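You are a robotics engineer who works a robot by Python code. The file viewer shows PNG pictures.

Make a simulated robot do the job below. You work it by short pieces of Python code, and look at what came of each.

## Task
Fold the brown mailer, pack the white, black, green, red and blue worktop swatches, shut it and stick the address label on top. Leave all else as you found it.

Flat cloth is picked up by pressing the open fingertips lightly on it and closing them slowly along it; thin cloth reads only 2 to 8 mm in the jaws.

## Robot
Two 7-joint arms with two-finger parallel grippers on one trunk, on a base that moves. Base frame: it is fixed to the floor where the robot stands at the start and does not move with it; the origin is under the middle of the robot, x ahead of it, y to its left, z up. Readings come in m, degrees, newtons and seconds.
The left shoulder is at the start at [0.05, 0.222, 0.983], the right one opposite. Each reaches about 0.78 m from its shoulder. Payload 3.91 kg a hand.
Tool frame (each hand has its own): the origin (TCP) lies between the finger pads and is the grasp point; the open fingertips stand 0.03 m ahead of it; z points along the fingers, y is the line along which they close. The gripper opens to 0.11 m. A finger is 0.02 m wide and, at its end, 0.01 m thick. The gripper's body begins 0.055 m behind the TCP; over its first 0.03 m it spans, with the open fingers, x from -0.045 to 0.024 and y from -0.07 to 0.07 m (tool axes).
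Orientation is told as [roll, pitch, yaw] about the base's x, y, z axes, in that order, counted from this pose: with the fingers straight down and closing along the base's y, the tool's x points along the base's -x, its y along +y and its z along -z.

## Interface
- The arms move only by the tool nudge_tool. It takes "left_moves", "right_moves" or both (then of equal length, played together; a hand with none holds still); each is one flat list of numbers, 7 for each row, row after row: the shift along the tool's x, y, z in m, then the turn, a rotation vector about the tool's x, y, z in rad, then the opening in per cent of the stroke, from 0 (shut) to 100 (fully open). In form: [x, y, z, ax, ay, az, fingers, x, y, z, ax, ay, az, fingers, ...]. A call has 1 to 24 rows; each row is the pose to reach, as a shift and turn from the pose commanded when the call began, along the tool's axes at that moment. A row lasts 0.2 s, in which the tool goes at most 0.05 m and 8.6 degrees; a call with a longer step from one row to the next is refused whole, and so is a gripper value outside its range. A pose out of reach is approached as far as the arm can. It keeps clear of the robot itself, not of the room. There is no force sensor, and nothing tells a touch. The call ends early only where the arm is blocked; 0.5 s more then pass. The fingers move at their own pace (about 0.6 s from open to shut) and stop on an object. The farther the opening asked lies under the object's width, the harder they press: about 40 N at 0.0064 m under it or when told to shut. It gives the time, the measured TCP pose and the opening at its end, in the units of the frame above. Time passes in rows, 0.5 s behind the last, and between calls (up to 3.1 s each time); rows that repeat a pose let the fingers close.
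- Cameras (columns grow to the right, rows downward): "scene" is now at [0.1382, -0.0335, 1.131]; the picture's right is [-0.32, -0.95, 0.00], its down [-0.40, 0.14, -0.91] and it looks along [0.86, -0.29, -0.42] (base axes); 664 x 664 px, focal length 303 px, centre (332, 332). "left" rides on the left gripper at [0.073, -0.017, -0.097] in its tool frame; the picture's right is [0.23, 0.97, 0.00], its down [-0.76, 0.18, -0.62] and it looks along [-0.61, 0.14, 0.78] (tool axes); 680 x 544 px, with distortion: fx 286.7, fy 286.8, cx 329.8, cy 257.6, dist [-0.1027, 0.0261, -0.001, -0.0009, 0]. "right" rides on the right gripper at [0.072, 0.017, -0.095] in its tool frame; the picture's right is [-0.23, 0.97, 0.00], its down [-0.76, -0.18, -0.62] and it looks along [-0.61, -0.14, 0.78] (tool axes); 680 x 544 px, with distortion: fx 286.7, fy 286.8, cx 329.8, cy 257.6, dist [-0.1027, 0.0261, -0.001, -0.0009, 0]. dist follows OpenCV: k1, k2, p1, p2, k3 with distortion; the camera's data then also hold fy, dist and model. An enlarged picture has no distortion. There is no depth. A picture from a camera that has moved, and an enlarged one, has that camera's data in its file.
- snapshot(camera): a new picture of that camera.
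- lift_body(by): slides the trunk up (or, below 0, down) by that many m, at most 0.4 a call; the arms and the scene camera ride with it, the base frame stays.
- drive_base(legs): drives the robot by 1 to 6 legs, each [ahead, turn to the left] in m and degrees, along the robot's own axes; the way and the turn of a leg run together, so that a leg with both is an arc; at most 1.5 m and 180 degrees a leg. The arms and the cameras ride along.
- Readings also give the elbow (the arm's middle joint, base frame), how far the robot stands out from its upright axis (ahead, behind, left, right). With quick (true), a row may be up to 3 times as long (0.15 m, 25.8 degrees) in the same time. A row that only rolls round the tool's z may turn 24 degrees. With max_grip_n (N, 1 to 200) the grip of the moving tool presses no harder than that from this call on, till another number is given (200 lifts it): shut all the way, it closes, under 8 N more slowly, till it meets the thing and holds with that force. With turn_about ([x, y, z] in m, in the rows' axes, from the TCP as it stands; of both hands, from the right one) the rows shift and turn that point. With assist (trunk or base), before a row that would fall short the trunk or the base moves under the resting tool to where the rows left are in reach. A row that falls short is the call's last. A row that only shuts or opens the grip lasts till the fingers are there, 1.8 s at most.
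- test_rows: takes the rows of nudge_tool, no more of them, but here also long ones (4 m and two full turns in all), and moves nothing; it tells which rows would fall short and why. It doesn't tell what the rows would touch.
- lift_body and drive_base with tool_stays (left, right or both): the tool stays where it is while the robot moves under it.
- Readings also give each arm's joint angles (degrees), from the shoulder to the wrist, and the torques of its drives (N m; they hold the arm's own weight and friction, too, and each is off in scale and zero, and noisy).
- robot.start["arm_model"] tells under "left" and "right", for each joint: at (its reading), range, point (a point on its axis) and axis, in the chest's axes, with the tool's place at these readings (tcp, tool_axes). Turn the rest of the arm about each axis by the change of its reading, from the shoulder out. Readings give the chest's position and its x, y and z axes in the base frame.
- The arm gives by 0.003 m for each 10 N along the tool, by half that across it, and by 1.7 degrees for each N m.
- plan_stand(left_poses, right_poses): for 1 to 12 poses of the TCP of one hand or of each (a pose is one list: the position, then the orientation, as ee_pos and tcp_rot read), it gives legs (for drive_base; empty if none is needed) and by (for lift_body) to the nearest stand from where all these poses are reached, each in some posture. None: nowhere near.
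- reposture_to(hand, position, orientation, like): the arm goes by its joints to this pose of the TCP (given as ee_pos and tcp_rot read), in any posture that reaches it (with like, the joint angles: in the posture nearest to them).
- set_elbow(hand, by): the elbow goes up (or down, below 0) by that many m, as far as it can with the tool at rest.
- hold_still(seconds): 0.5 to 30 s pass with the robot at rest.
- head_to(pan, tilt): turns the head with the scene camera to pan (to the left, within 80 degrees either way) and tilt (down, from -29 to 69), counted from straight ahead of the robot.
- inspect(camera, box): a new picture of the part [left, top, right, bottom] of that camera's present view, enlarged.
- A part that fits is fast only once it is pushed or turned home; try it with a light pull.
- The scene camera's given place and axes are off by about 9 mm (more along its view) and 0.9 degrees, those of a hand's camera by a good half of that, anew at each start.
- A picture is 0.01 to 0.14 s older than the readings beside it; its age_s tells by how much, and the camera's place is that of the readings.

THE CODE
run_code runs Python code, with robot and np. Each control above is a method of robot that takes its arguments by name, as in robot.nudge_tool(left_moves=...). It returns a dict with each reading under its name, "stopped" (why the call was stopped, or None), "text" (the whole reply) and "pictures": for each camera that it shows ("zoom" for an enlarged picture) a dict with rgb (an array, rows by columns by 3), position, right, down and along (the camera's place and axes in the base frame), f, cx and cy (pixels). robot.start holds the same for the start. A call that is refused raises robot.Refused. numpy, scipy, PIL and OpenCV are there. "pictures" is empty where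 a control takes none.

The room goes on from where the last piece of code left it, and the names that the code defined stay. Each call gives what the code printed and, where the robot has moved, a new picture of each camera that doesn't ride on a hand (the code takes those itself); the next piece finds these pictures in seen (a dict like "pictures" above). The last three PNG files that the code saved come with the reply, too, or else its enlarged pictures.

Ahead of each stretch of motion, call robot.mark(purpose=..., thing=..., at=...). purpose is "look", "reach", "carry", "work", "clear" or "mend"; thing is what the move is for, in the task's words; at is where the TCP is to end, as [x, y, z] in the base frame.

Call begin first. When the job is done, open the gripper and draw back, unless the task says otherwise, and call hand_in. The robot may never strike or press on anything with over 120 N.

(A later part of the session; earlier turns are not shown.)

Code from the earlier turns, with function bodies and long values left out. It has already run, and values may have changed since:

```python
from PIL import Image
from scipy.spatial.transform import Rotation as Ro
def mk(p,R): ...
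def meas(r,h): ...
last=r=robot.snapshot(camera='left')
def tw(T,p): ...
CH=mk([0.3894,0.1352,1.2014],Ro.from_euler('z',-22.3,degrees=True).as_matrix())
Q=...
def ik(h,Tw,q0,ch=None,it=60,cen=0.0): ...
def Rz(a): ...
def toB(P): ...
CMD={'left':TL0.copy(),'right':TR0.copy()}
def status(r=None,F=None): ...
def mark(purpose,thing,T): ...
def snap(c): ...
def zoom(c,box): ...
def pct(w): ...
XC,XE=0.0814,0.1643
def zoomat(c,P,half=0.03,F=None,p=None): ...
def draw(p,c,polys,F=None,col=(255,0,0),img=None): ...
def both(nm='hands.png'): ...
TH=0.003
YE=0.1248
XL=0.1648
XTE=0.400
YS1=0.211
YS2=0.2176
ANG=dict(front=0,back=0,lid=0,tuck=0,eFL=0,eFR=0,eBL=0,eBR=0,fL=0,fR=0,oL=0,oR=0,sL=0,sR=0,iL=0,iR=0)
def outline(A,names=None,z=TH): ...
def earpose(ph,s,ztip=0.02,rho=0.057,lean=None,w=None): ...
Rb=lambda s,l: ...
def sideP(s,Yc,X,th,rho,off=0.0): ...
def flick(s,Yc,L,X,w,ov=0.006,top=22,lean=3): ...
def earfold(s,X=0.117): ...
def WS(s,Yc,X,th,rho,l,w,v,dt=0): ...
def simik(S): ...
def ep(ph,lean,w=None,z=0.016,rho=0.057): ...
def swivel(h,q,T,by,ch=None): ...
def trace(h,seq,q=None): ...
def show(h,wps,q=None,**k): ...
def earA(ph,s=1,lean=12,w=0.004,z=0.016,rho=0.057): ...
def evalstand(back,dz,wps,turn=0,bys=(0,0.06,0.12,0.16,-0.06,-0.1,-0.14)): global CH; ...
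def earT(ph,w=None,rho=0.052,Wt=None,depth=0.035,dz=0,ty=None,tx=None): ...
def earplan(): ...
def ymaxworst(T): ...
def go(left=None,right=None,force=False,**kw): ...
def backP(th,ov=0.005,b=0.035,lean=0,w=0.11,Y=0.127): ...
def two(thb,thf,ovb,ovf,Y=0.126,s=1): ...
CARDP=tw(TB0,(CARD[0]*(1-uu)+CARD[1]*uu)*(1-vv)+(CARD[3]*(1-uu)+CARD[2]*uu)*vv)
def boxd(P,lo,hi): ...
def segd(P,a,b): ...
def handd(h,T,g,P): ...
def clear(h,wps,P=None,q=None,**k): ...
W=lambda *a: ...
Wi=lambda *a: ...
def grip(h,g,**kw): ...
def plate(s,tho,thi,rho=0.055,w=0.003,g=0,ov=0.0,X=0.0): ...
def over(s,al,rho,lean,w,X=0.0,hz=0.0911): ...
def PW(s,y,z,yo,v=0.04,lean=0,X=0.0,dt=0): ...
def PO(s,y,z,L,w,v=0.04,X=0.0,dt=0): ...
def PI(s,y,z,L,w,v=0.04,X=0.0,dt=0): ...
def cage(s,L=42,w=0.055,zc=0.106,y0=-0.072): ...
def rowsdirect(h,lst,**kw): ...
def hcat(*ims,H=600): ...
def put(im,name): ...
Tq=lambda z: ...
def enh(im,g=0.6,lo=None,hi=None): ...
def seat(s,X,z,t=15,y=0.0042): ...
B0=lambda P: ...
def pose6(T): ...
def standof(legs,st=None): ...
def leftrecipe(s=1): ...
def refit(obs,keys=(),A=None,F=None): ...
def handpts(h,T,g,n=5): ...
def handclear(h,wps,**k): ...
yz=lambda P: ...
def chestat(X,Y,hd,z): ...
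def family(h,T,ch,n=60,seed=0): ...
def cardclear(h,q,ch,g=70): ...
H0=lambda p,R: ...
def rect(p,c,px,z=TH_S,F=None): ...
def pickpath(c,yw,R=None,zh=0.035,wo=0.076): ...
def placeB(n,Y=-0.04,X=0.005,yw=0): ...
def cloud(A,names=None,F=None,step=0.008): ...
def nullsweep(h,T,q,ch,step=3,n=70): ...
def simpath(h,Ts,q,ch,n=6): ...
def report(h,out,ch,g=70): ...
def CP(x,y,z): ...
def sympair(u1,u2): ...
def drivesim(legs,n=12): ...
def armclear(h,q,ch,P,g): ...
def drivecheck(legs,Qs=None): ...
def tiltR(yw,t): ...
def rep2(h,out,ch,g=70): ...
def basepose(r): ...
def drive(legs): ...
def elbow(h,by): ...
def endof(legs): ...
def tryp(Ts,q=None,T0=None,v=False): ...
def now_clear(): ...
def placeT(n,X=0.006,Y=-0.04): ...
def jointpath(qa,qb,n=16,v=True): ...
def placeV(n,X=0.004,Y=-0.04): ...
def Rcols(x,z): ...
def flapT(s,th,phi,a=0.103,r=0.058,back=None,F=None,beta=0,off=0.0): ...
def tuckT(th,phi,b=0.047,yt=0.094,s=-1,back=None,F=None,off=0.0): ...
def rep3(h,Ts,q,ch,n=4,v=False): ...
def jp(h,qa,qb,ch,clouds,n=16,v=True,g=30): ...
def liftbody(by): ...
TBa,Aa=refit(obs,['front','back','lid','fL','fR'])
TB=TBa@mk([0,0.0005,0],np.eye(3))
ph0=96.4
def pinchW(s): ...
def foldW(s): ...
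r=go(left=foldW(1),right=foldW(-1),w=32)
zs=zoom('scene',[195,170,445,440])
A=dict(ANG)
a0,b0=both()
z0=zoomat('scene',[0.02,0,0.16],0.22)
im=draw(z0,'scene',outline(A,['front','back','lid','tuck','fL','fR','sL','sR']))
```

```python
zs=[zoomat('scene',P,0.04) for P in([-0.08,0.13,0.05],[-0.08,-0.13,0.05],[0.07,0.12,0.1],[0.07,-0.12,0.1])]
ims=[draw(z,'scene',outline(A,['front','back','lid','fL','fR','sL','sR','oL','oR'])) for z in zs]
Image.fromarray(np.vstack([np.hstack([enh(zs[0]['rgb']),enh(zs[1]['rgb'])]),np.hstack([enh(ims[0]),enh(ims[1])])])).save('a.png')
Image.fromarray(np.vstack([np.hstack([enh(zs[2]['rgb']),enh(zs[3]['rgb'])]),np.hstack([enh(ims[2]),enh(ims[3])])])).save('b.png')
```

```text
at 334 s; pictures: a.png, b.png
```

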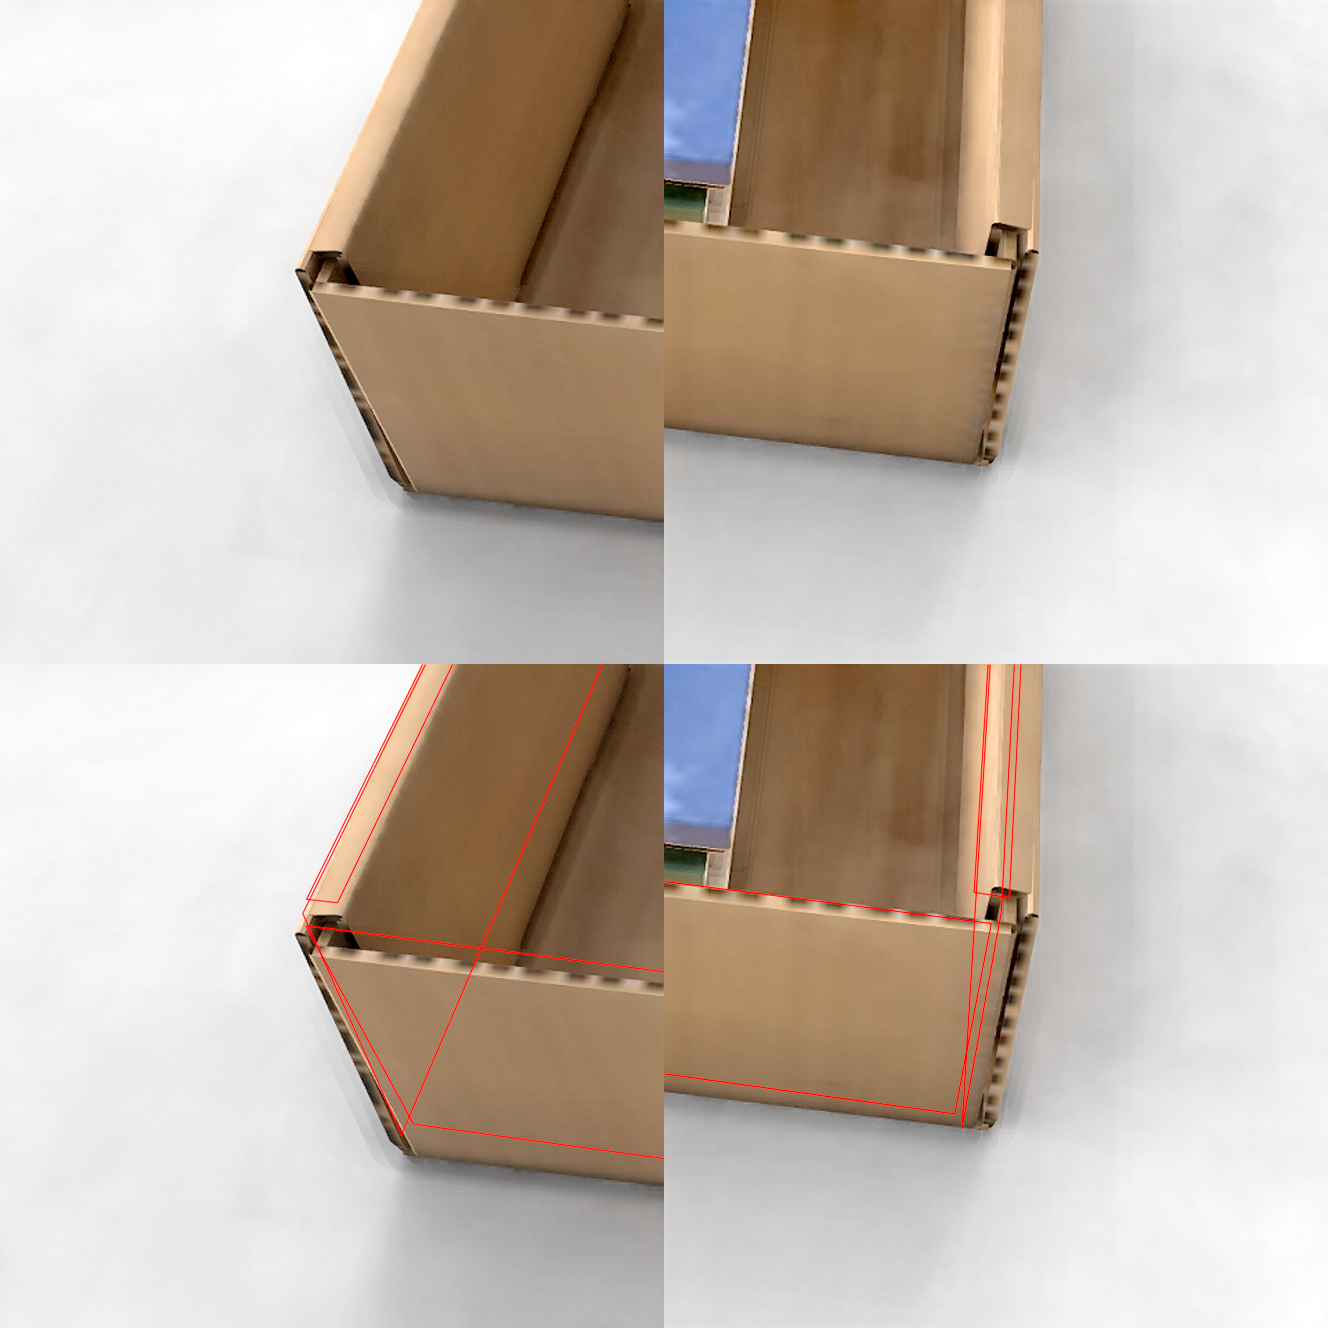

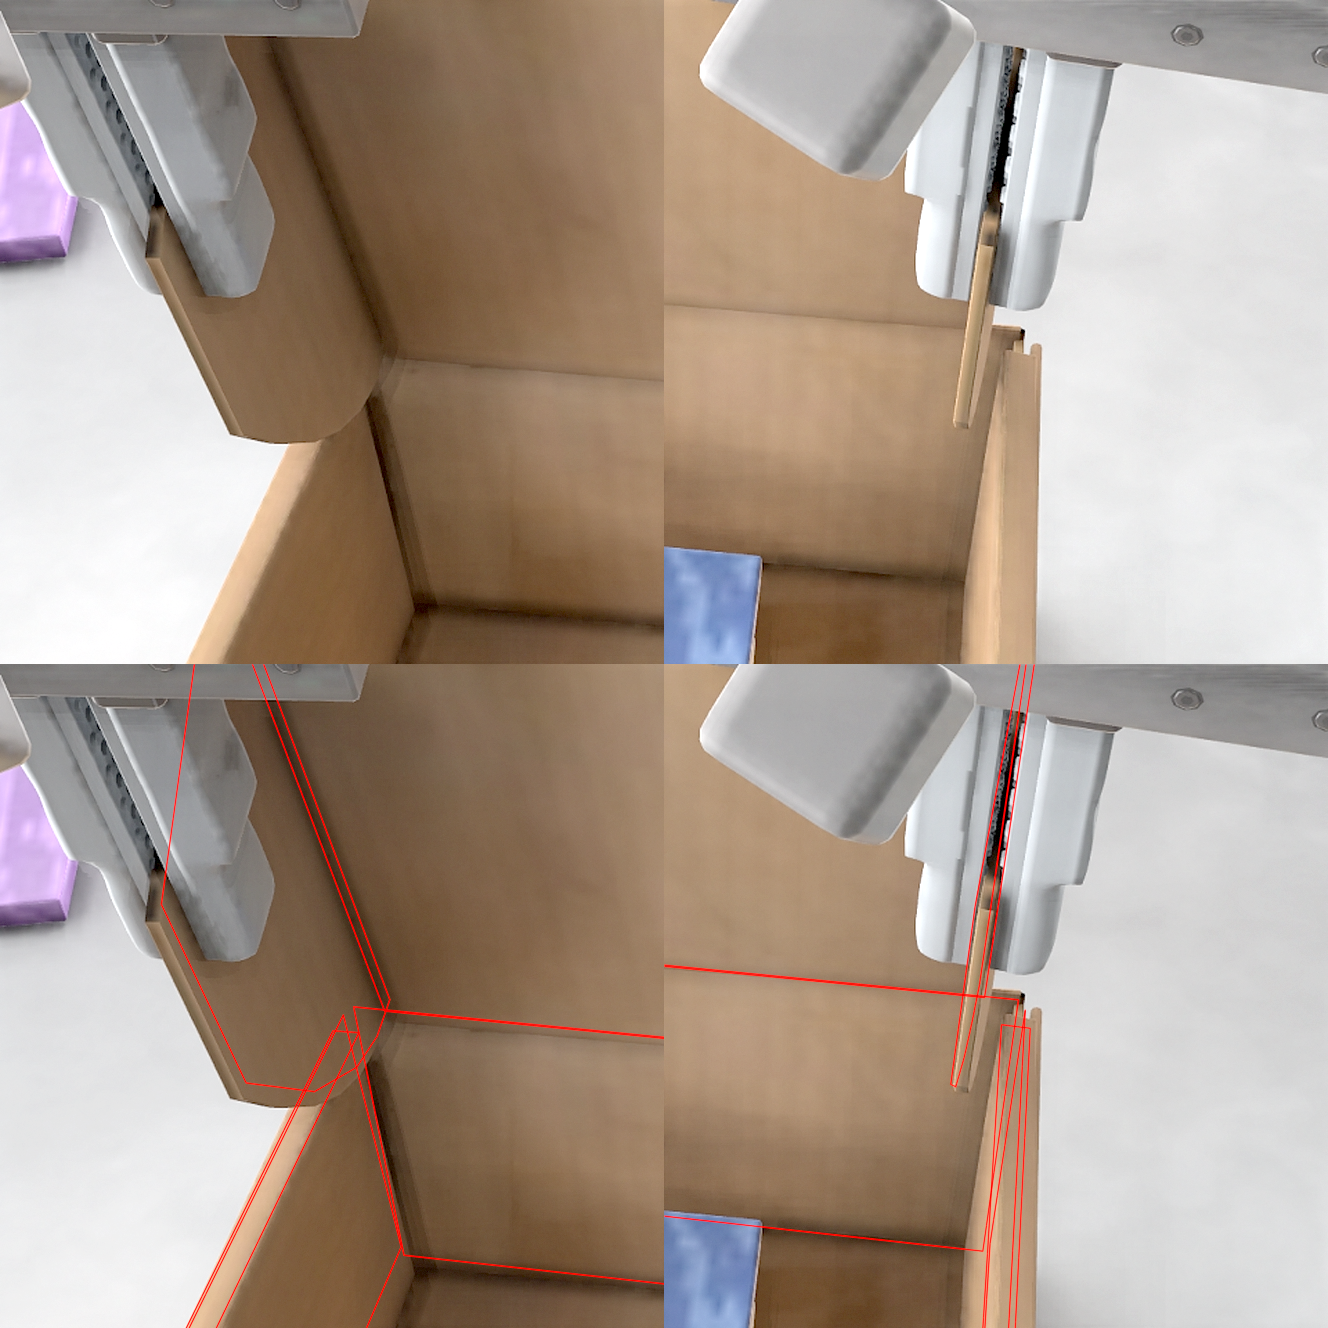

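```python
obs=[(zs[0],'scene','front',(-XE,YE,TH),(317,282)),(zs[1],'scene','front',(-XE,-YE,TH),(1014-664,258)),
     (zs[0],'scene','sL',(-0.0785,(YS1+YS2)/2,0),(327,251)),(zs[1],'scene','sR',(-0.0785,-(YS1+YS2)/2,0),(1010-664,225)),
     (zs[3],'scene','sR',(0.0785,-(YS1+YS2)/2,0),(1020-664,351)),
     (zs[2],'scene','base',(XC-0.0015,0.12,TH),(414,605)),(zs[3],'scene','base',(XC-0.0015,-0.12,TH),(964-664,583)),
     (zs[3],'scene','back',(XL,-YE,TH),(1022-664,334))]
F1,A1=refit(obs,('front','back'),A=A)
ims=[draw(z,'scene',outline(A1,['front','back','lid','fL','fR','sL','sR','oL','oR']),F=F1) for z in zs]
Image.fromarray(np.vstack([np.hstack([enh(ims[0]),enh(ims[1])]),np.hstack([enh(ims[2]),enh(ims[3])])])).save('a.png')
Image.fromarray(np.hstack([draw(a0,'left',outline(A1,['back','lid','fL','sL','iL','sR','iR']),F=F1),draw(b0,'right',outline(A1,['back','lid','fR','sL','iL','sR','iR']),F=F1)])).save('b.png')
for h,s in(('left',1),('right',-1)):
    T=meas(last,h); print(h,tw(np.linalg.inv(F1),tw(T,[0,0,0.03]))[0].round(4))
```

```text
dx,dy mm [-2.7 -2.2] yaw 1.22 {'front': 86.9, 'back': 85.6} res mm [0.2 0.3 0.4 0.7 0.5 0.5 0.5 0.6]
left [0.0146 0.1143 0.1768]
right [ 0.0113 -0.1099  0.1746]
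at 334 s; pictures: a.png, b.png
```

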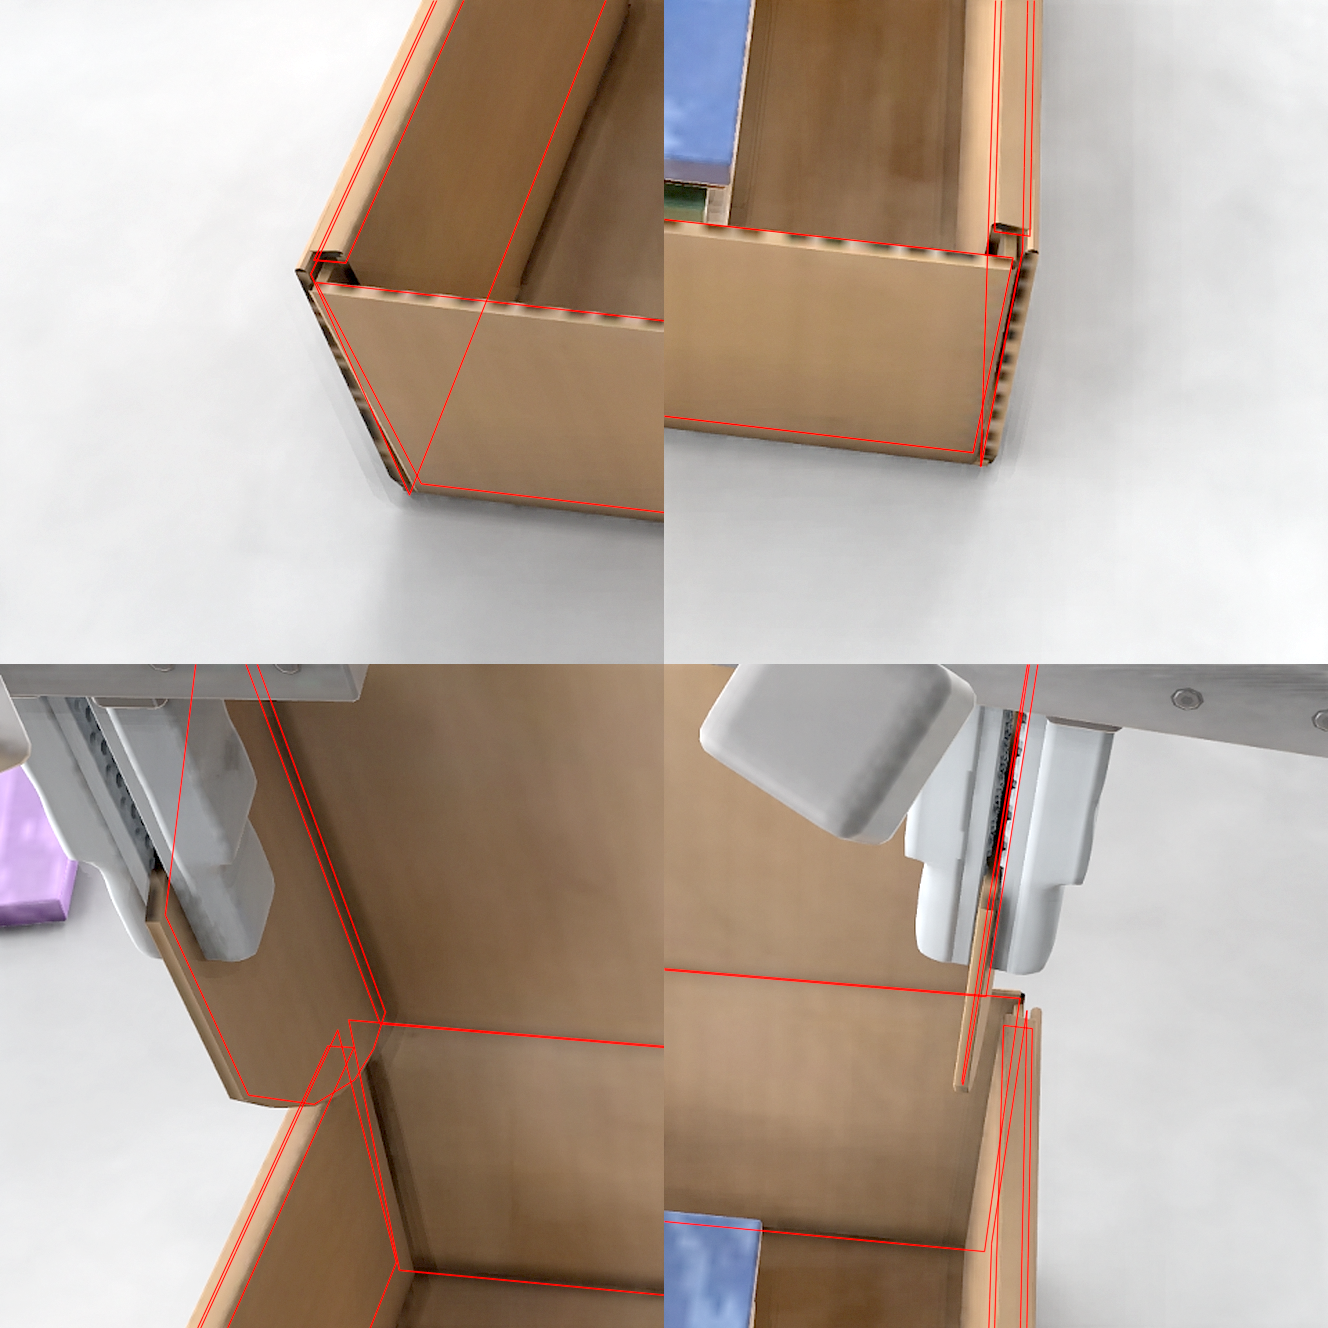

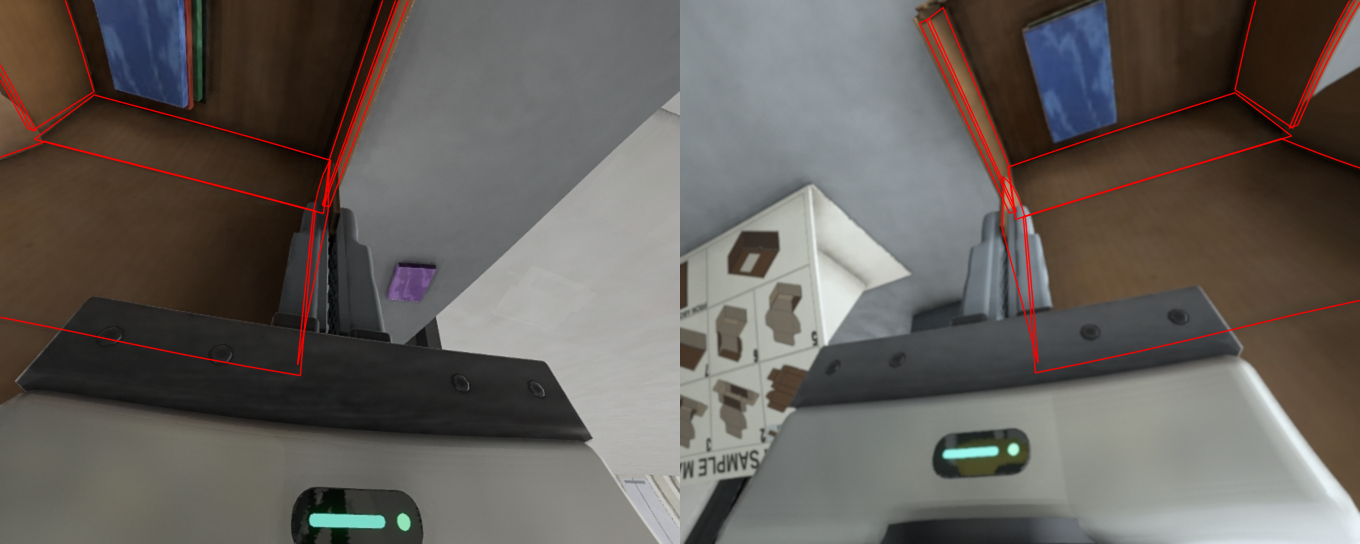

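```python
TB=F1.copy(); ANG['front']=86.9; ANG['back']=85.6
OFF={h:np.linalg.inv(flapT(s,95,79))@CMD[h] for h,s in(('left',1),('right',-1))}
for h in OFF: print(h,(OFF[h][:3,3]*1000).round(1),Ro.from_matrix(OFF[h][:3,:3]).as_rotvec(degrees=True).round(1))
def held(h,phi,k=1.0,th=95):
    "pose of the hand that pinches the side flap; k scales the sideways part of the grip offset"
    O=OFF[h].copy(); O[1,3]*=k; rv=Ro.from_matrix(O[:3,:3]).as_rotvec(); rv[0]*=k; rv[2]*=k; O[:3,:3]=Ro.from_rotvec(rv).as_matrix()
    return flapT(1 if h=='left' else -1,th,phi)@O
phs=[75,70,64,58,52,47,42]
W={h:[(held(h,p,k=max(0,1-(79-p)/12)),None,None,0.2) for p in phs] for h in OFF}
for h in W:
    rep3(h,[CMD[h]]+[w[0] for w in W[h]],Q[h],CH,v=True)
    print('   tips',[toB(tw(w[0],[0,0,.03]))[0].round(3).tolist() for w in W[h]])
```

```text
left [-4.7  1.6  0.8] [0.2 0.  1.2]
right [ 0.4  2.  -0.1] [ 0.2 -0.   1.2]
  left err 0.0001 margin 13 [  84   58 -112  131   18  -67   99] end [  84   58 -112  131   18  -67   99] glass 0.320 elbow z 0.36 card 0.398
      [ 100   47 -103  104   83  -74   60] [-0.25  0.28  0.42]
      [  99   50 -104  111   76  -71   66] [-0.26  0.29  0.41]
      [  98   53 -106  117   65  -68   74] [-0.27  0.3   0.4 ]
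      [  95   55 -108  123   54  -66   81] [-0.28  0.3   0.39]
      [  92   57 -109  127   41  -66   88] [-0.29  0.31  0.38]
      [  88   58 -111  130   29  -66   93] [-0.29  0.31  0.37]
      [  84   58 -112  131   18  -67   99] [-0.3   0.31  0.36]
   tips [[0.01, 0.113, 0.17], [0.003, 0.113, 0.162], [-0.005, 0.112, 0.153], [-0.011, 0.112, 0.143], [-0.017, 0.112, 0.132], [-0.021, 0.112, 0.123], [-0.024, 0.112, 0.114]]
  right err 0.0002 margin 23 [  82   17 -109  118   27  -92  117] end [  82   17 -109  118   27  -92  117] glass -0.436 elbow z 0.34 card 0.200
      [ 89  19 -89  95  74 -88  85] [-0.13 -0.44  0.38]
      [ 88  20 -91 101  68 -87  90] [-0.13 -0.45  0.37]
      [ 88  21 -94 107  60 -86  96] [-0.13 -0.45  0.37]
      [ 87  21 -97 112  52 -87 102] [-0.13 -0.45  0.36]
      [  85   20 -101  115   43  -88  108] [-0.13 -0.45  0.35]
      [  84   19 -105  117   35  -90  113] [-0.13 -0.44  0.35]
      [  82   17 -109  118   27  -92  117] [-0.13 -0.43  0.34]
   tips [[0.005, -0.111, 0.169], [-0.002, -0.111, 0.162], [-0.01, -0.112, 0.152], [-0.016, -0.112, 0.141], [-0.021, -0.112, 0.13], [-0.025, -0.112, 0.12], [-0.028, -0.112, 0.11]]
at 334 s; pictures: none, as the robot has not moved
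```

```python
KK={'left':0.3,'right':0.6}
W={h:[(held(h,p,k=KK[h]+(1-KK[h])*max(0,1-(79-p)/10)),None) for p in phs] for h in OFF}
mark('work','lid of the brown mailer',W['right'][-1][0])
r=go(left=W['left'],right=W['right'],v=0.08,w=21)
A=dict(ANG); A['lid']=180-A['back']-42; A['fL']=A['fR']=95
a1,b1=both()
z1=zoomat('scene',[0.0,0,0.12],0.2)
Image.fromarray(np.hstack([z1['rgb'],draw(z1,'scene',outline(A,['front','back','lid','tuck','fL','fR','sL','sR']))])).save('ov.png')
```

```text
t 336.1 stopped None chest z 1.2332
  left tip [-0.0243  0.1128  0.1148] err mm [-0.6  0.   1.3] deg [ 0. -0. -0.] w 0.0019 q [  84   58 -112  132   18  -67   98] elbow [-0.28  0.37  0.36]
  right tip [-0.028  -0.1129  0.1112] err mm [-0.4 -2.1  0.7] deg [-0.   0.3 -0.1] w 0.0019 q [  81   18 -108  118   28  -93  117] elbow [-0.13 -0.38  0.33]
at 336 s; pictures: scene, hands.png, ov.png
```

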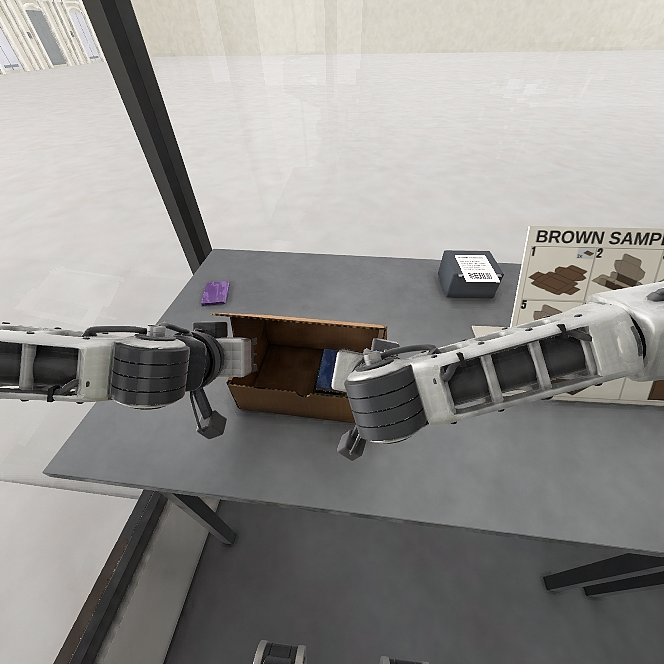

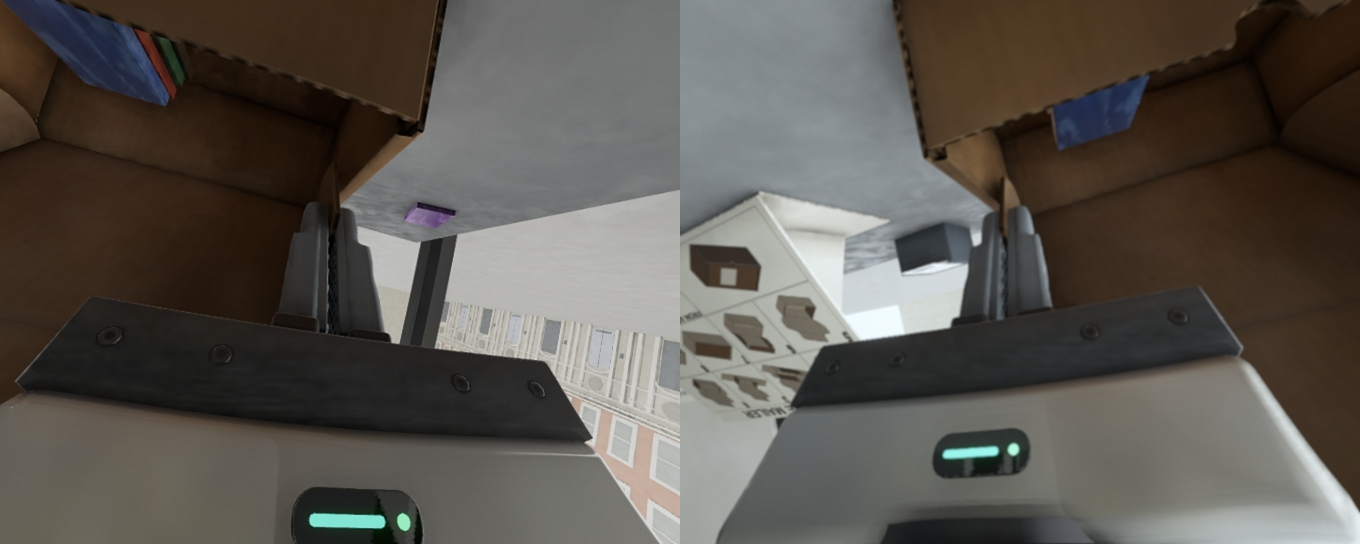

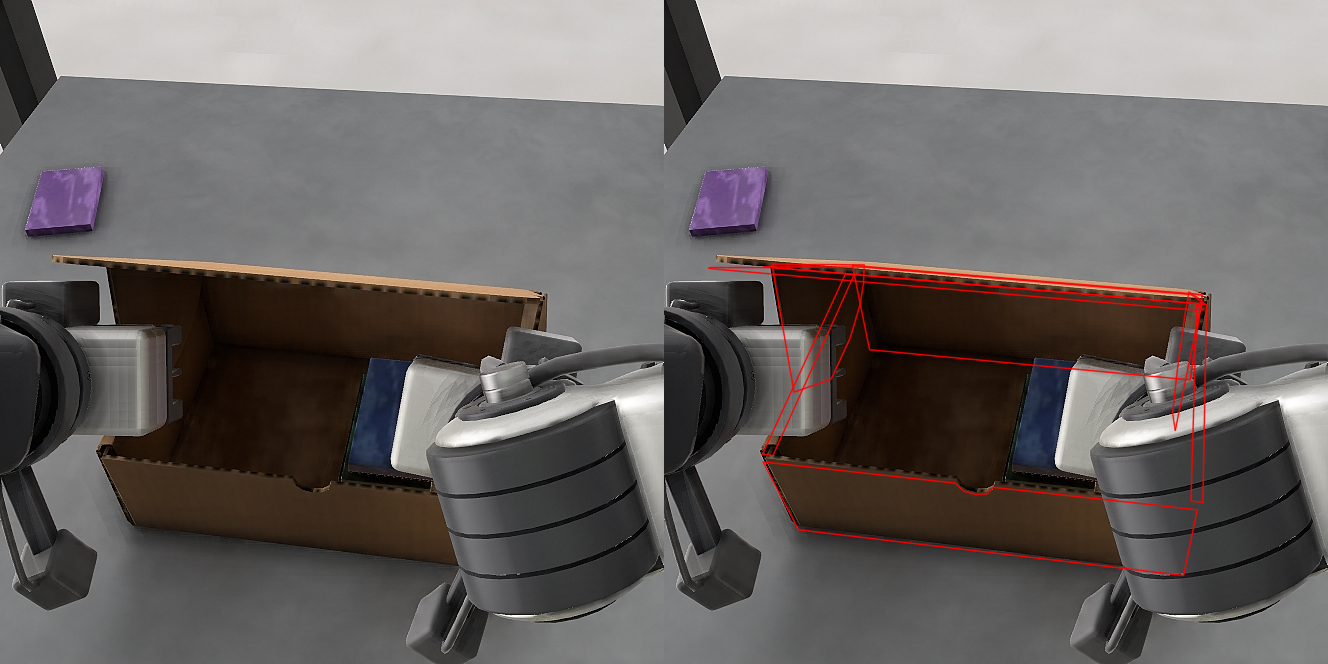

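```python
zl=zoom('left',[230,60,470,252]); zr=zoom('right',[200,80,440,272])
nm=['front','back','lid','tuck','fL','fR','sL','sR','iL','iR']
Image.fromarray(np.vstack([np.hstack([enh(zl['rgb']),enh(zr['rgb'])]),np.hstack([enh(draw(zl,'left',outline(A,nm))),enh(draw(zr,'right',outline(A,nm)))])])).save('a.png')
zs=[zoomat('scene',P,0.04) for P in([-0.08,0.13,0.05],[-0.09,0.11,0.235],[-0.09,-0.11,0.235],[0,0,0.03])]
Image.fromarray(np.vstack([np.hstack([enh(zs[0]['rgb']),enh(zs[1]['rgb'])]),np.hstack([enh(zs[2]['rgb']),enh(zs[3]['rgb'])])])).save('b.png')
print(zl['rgb'].shape)
```

```text
(545, 680, 3)
at 336 s; pictures: a.png, b.png
```

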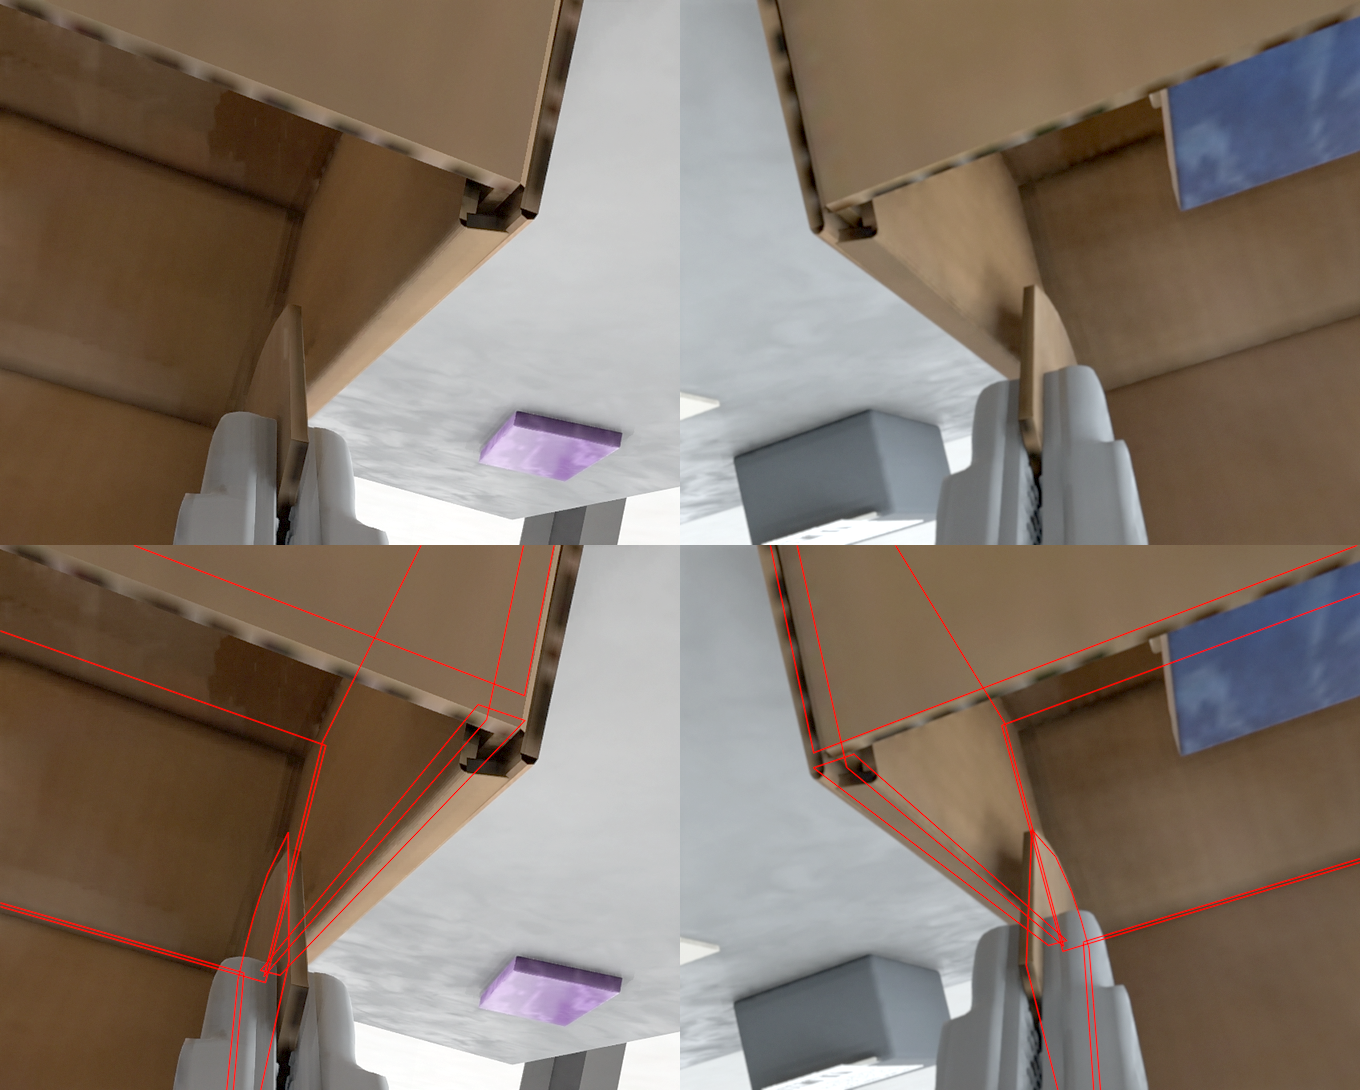

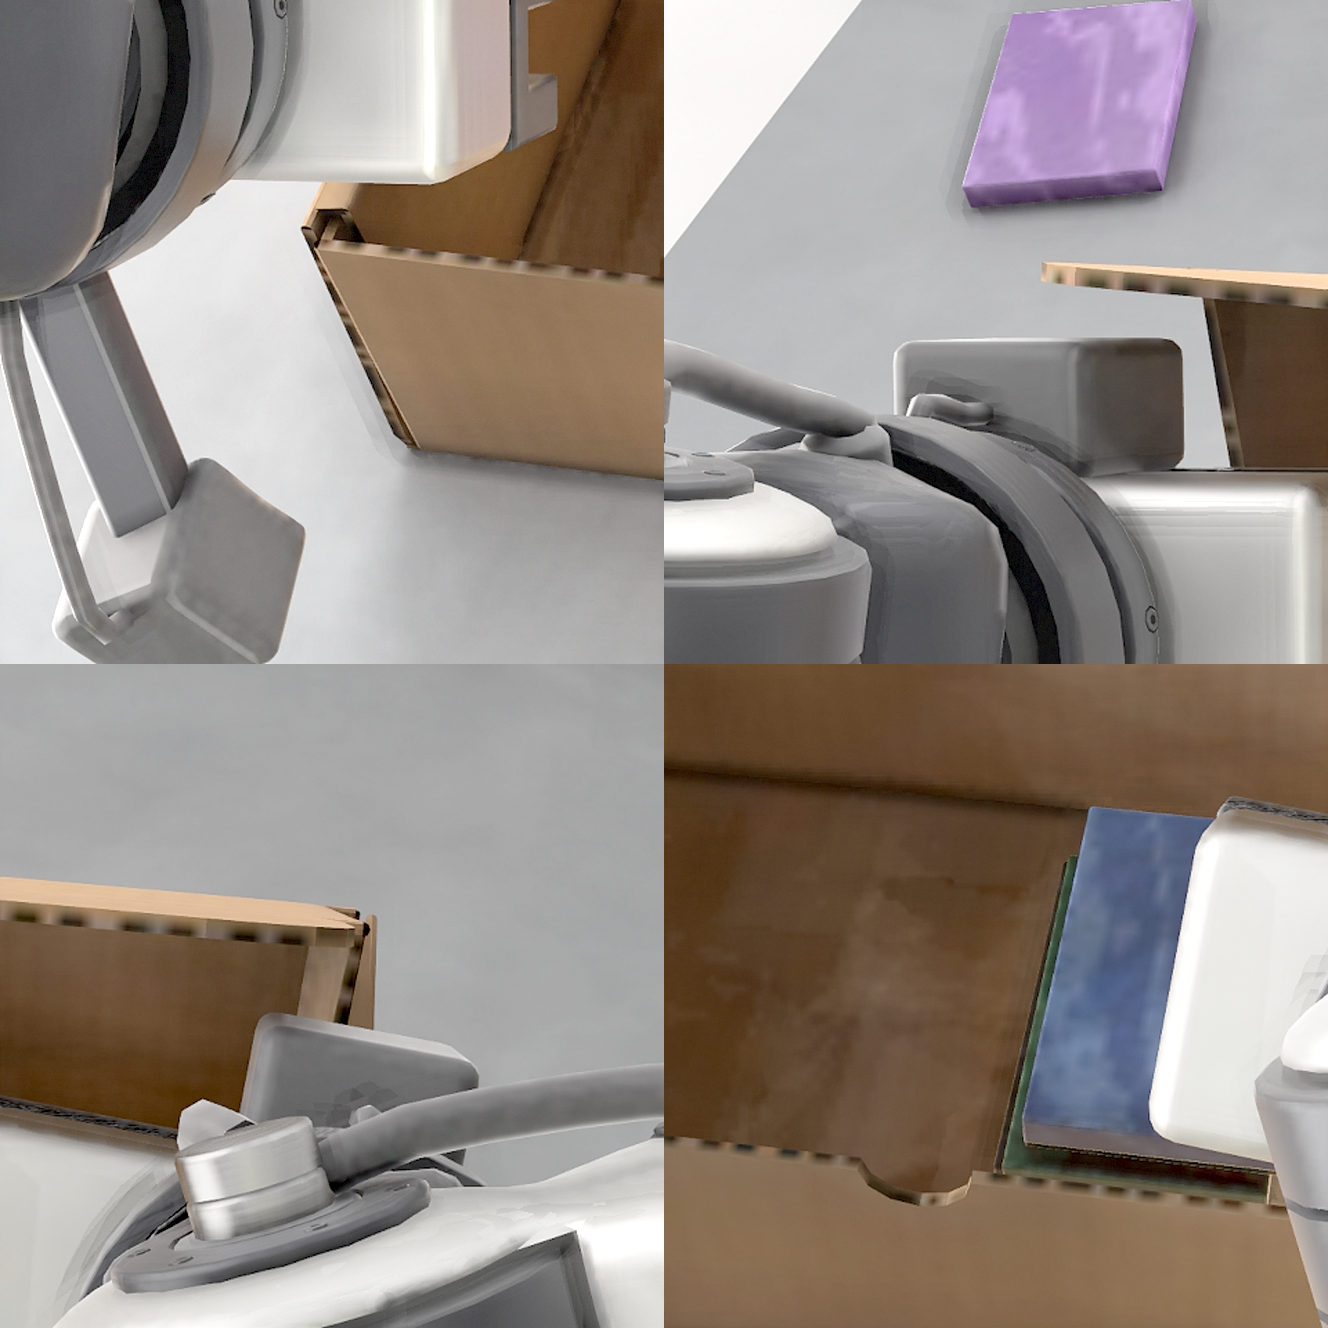

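```python
YM=(YS1+YS2)/2
obs=[(zl,'left','front',(-XE,YE,0),(519,184)),(zl,'left','sL',(-0.0785,YM,0),(484,230)),
     (zr,'right','front',(-XE,-YE,0),(148,207)),(zr,'right','sR',(-0.0785,-YM,0),(177,239)),
     (zl,'left','base',(XC-0.0015,0.12,TH),(303,213)),(zr,'right','base',(XC-0.0015,-0.12,TH),(340,186)),
     (zs[0],'scene','front',(-XE,YE,TH),(323,241)),(zs[0],'scene','sL',(-0.0785,YM,0),(335,210)),
     (zs[2],'scene','back',(XL,-YE,0),(358,247)),(zs[3],'scene','front',(-XE+0.0105,0,TH),(252,530)),
     (zs[1],'scene','tuck',(XTE-0.012,0.112,TH),(380,281)),(zs[1],'scene','tuck',(XTE-0.012,0.112,0),(380,265))]
F2,A2=refit(obs,('front','back','lid'),A=A)
print('phi',180-A2['back']-A2['lid'])
Image.fromarray(np.hstack([enh(draw(zl,'left',outline(A2,nm),F=F2)),enh(draw(zr,'right',outline(A2,nm),F=F2))])).save('a.png')
ims=[enh(draw(z,'scene',outline(A2,nm),F=F2)) for z in zs]
Image.fromarray(np.vstack([np.hstack(ims[:2]),np.hstack(ims[2:])])).save('b.png')
```

```text
dx,dy mm [ 5.5 -0.3] yaw -0.6 {'front': 86.3, 'back': 87.1, 'lid': 51.1} res mm [2.3 2.  1.3 0.9 1.6 1.8 1.8 2.3 2.1 0.9 1.7 1.6]
phi 41.809035753338215
at 336 s; pictures: a.png, b.png
```

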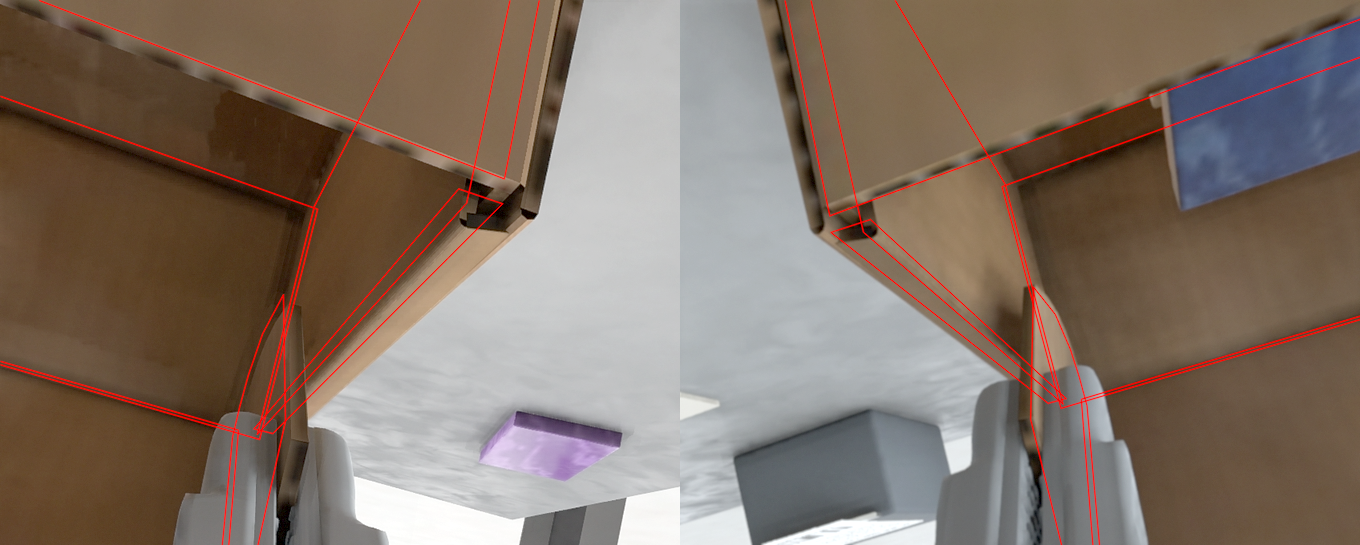

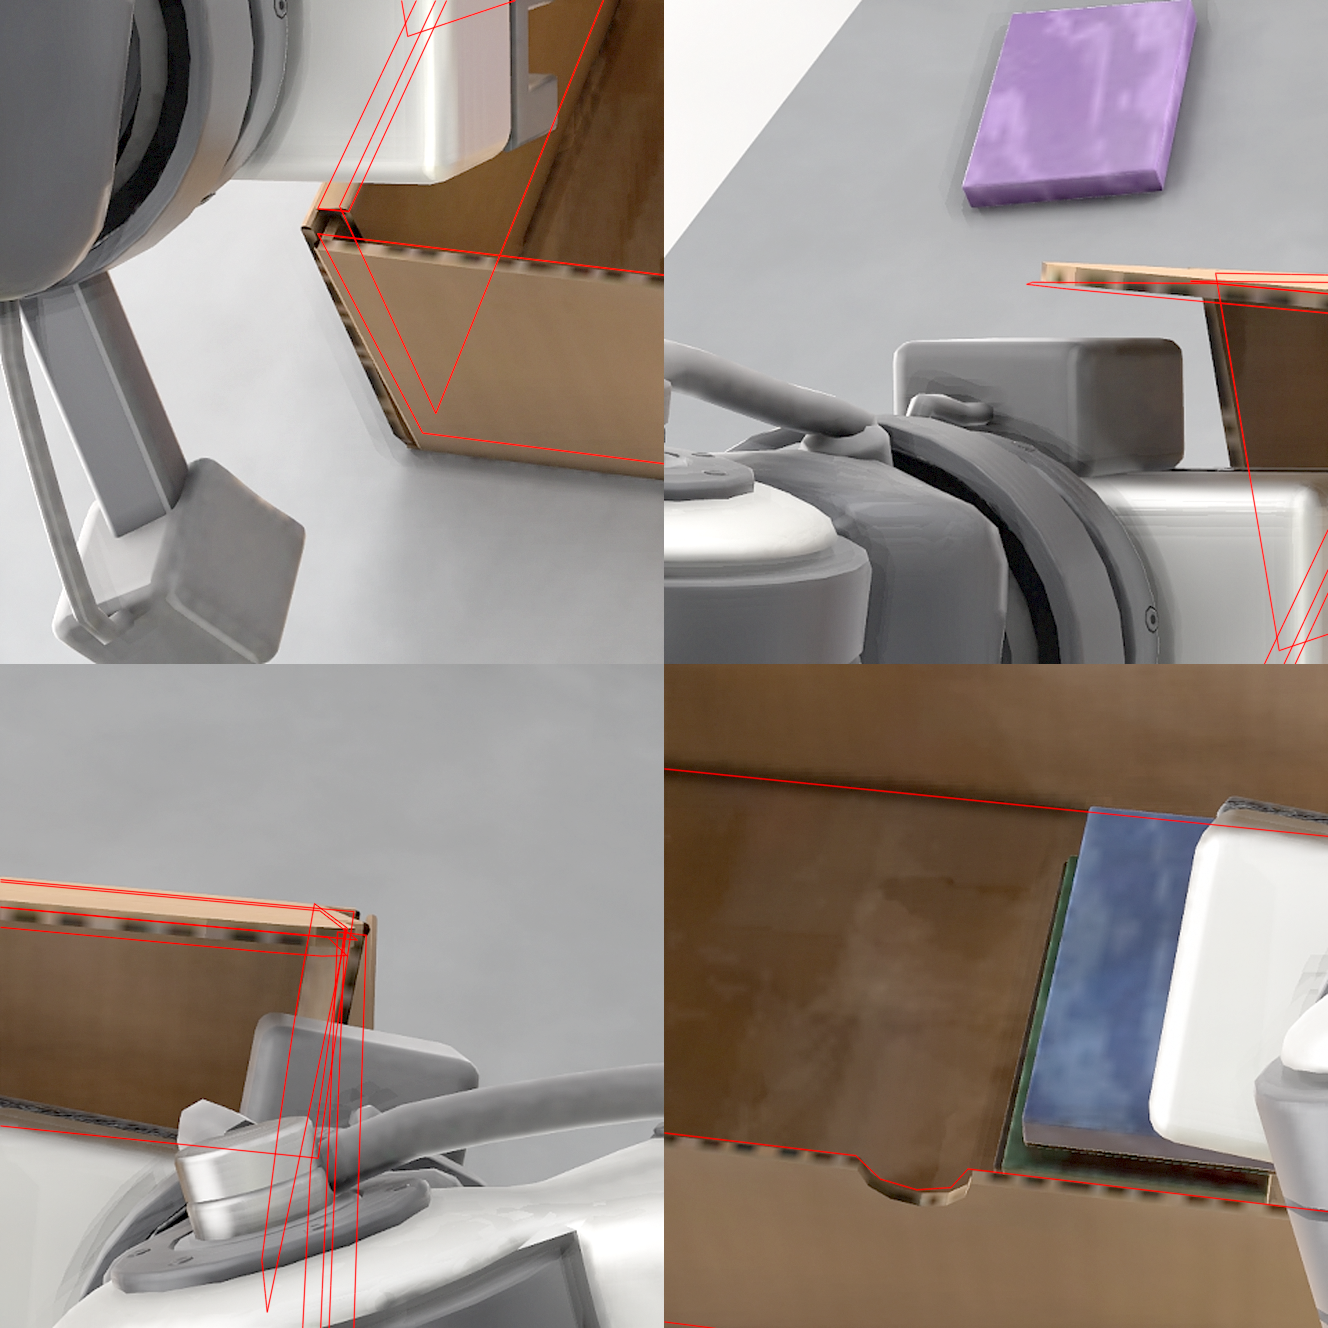

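```python
TB=F2.copy(); ANG['front']=86.5; ANG['back']=87.1
A=dict(ANG); A['lid']=180-A['back']-41.8; A['fL']=95; A['fR']=91
P42=cloud(A); LH=handpts('left',meas(last,'left'),0)
CL={'card':CARDP,'box':P42,'lh':LH}
def along(T,d): return T@mk([0,0,d],np.eye(3))
def shiftB(T,d): U=T.copy(); U[:3,3]+=TB[:3,:3]@np.array(d,float); return U
R1=along(CMD['right'],-0.046)
best=[]
for dy in (0.08,0.11,0.14):
  for yaw in (0,20,40):
    for dx in (0,-0.03):
        T=shiftB(R1,[dx,-dy,0.0]); tip=tw(T,[0,0,.03])[0]; Rw=Rz(yaw)@T[:3,:3]; R2=mk(tip-Rw@[0,0,.03],Rw)
        o=simpath('right',[CMD['right'],R1,R2],Q['right'],CH,6); qa=o[-1][0]; ea=max(e for q,e in o)
        for yt in (0.14,0.17,0.2,0.24):
            Tq=tuckT(0,41.8,yt=yt)
            for like in ([58,57,-81,107,-7,39,22],[80,55,-110,107,19,40,2]):
                qb,e=ik('right',Tq,np.array(like,float))
                Qs=[qa*(1-t)+qb*t for t in np.linspace(0,1,13)]
                c={nm_:min(min(armclear('right',q,CH,P,20).values()) for q in Qs[1:-1]) for nm_,P in CL.items()}
                best.append((min(c['card'],c['box']+0.01,c['lh']),dy,yaw,dx,yt,round(ea,4),round(e,4),qa.round().astype(int).tolist(),qb.round().astype(int).tolist(),{k:round(float(v),3) for k,v in c.items()}))
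best.sort(key=lambda x:-x[0])
for b in best[:14]: print(b[1:])
print()
for b in [b for b in best if b[1]<=0.11 and b[4]<=0.2][:8]: print(b[1:])
```

```text
(0.14, 40, -0.03, 0.24, np.float64(0.0022), np.float64(0.0), [117, 72, -147, 143, 19, -33, 76], [85, 68, -115, 99, 12, 59, 7], {'card': 0.087, 'box': 0.09, 'lh': 0.234})
(0.14, 40, 0, 0.24, np.float64(0.0001), np.float64(0.0), [105, 72, -131, 137, 29, -32, 65], [85, 68, -115, 99, 12, 59, 7], {'card': 0.084, 'box': 0.084, 'lh': 0.239})
(0.14, 40, -0.03, 0.2, np.float64(0.0022), np.float64(0.0002), [117, 72, -147, 143, 19, -33, 76], [84, 64, -114, 102, 15, 52, 5], {'card': 0.087, 'box': 0.072, 'lh': 0.219})
(0.14, 40, 0, 0.24, np.float64(0.0001), np.float64(0.0), [105, 72, -131, 137, 29, -32, 65], [55, 70, -78, 99, -3, 58, 20], {'card': 0.084, 'box': 0.071, 'lh': 0.227})
(0.14, 40, 0, 0.2, np.float64(0.0001), np.float64(0.0002), [105, 72, -131, 137, 29, -32, 65], [84, 64, -114, 102, 15, 52, 5], {'card': 0.084, 'box': 0.071, 'lh': 0.222})
(0.11, 40, -0.03, 0.24, np.float64(0.0001), np.float64(0.0), [100, 67, -129, 143, 20, -41, 77], [85, 68, -115, 99, 12, 59, 7], {'card': 0.086, 'box': 0.069, 'lh': 0.21})
(0.14, 40, -0.03, 0.24, np.float64(0.0022), np.float64(0.0), [117, 72, -147, 143, 19, -33, 76], [55, 70, -78, 99, -3, 58, 20], {'card': 0.086, 'box': 0.068, 'lh': 0.217})
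(0.11, 40, 0, 0.24, np.float64(0.0001), np.float64(0.0), [101, 65, -127, 138, 25, -37, 74], [85, 68, -115, 99, 12, 59, 7], {'card': 0.084, 'box': 0.062, 'lh': 0.214})
(0.14, 20, 0, 0.24, np.float64(0.0001), np.float64(0.0), [94, 63, -121, 143, 17, -60, 93], [85, 68, -115, 99, 12, 59, 7], {'card': 0.084, 'box': 0.058, 'lh': 0.215})
(0.14, 40, 0, 0.2, np.float64(0.0001), np.float64(0.0001), [105, 72, -131, 137, 29, -32, 65], [56, 66, -79, 102, -4, 51, 21], {'card': 0.085, 'box': 0.056, 'lh': 0.211})
(0.11, 40, -0.03, 0.2, np.float64(0.0001), np.float64(0.0002), [100, 67, -129, 143, 20, -41, 77], [84, 64, -114, 102, 15, 52, 5], {'card': 0.086, 'box': 0.055, 'lh': 0.199})
(0.14, 20, -0.03, 0.24, np.float64(0.021), np.float64(0.0), [114, 52, -147, 144, 10, -56, 113], [85, 68, -115, 99, 12, 59, 7], {'card': 0.085, 'box': 0.054, 'lh': 0.198})
(0.14, 40, 0, 0.17, np.float64(0.0001), np.float64(0.0), [105, 72, -131, 137, 29, -32, 65], [82, 61, -112, 104, 16, 47, 4], {'card': 0.089, 'box': 0.054, 'lh': 0.205})
(0.14, 40, -0.03, 0.2, np.float64(0.0022), np.float64(0.0001), [117, 72, -147, 143, 19, -33, 76], [56, 66, -79, 102, -4, 51, 21], {'card': 0.087, 'box': 0.054, 'lh': 0.202})

(0.11, 40, -0.03, 0.2, np.float64(0.0001), np.float64(0.0002), [100, 67, -129, 143, 20, -41, 77], [84, 64, -114, 102, 15, 52, 5], {'card': 0.086, 'box': 0.055, 'lh': 0.199})
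(0.11, 40, 0, 0.2, np.float64(0.0001), np.float64(0.0002), [101, 65, -127, 138, 25, -37, 74], [84, 64, -114, 102, 15, 52, 5], {'card': 0.084, 'box': 0.053, 'lh': 0.201})
(0.11, 40, -0.03, 0.17, np.float64(0.0001), np.float64(0.0), [100, 67, -129, 143, 20, -41, 77], [82, 61, -112, 104, 16, 47, 4], {'card': 0.092, 'box': 0.042, 'lh': 0.187})
(0.11, 40, 0, 0.17, np.float64(0.0001), np.float64(0.0), [101, 65, -127, 138, 25, -37, 74], [82, 61, -112, 104, 16, 47, 4], {'card': 0.09, 'box': 0.04, 'lh': 0.188})
(0.11, 40, -0.03, 0.2, np.float64(0.0001), np.float64(0.0001), [100, 67, -129, 143, 20, -41, 77], [56, 66, -79, 102, -4, 51, 21], {'card': 0.087, 'box': 0.038, 'lh': 0.186})
(0.08, 40, -0.03, 0.2, np.float64(0.0001), np.float64(0.0002), [97, 59, -125, 143, 18, -47, 83], [84, 64, -114, 102, 15, 52, 5], {'card': 0.086, 'box': 0.035, 'lh': 0.174})
(0.08, 40, 0, 0.2, np.float64(0.0001), np.float64(0.0002), [98, 58, -123, 137, 23, -43, 80], [84, 64, -114, 102, 15, 52, 5], {'card': 0.084, 'box': 0.034, 'lh': 0.179})
(0.11, 40, 0, 0.2, np.float64(0.0001), np.float64(0.0001), [101, 65, -127, 138, 25, -37, 74], [56, 66, -79, 102, -4, 51, 21], {'card': 0.085, 'box': 0.034, 'lh': 0.188})
at 336 s; pictures: none, as the robot has not moved
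```

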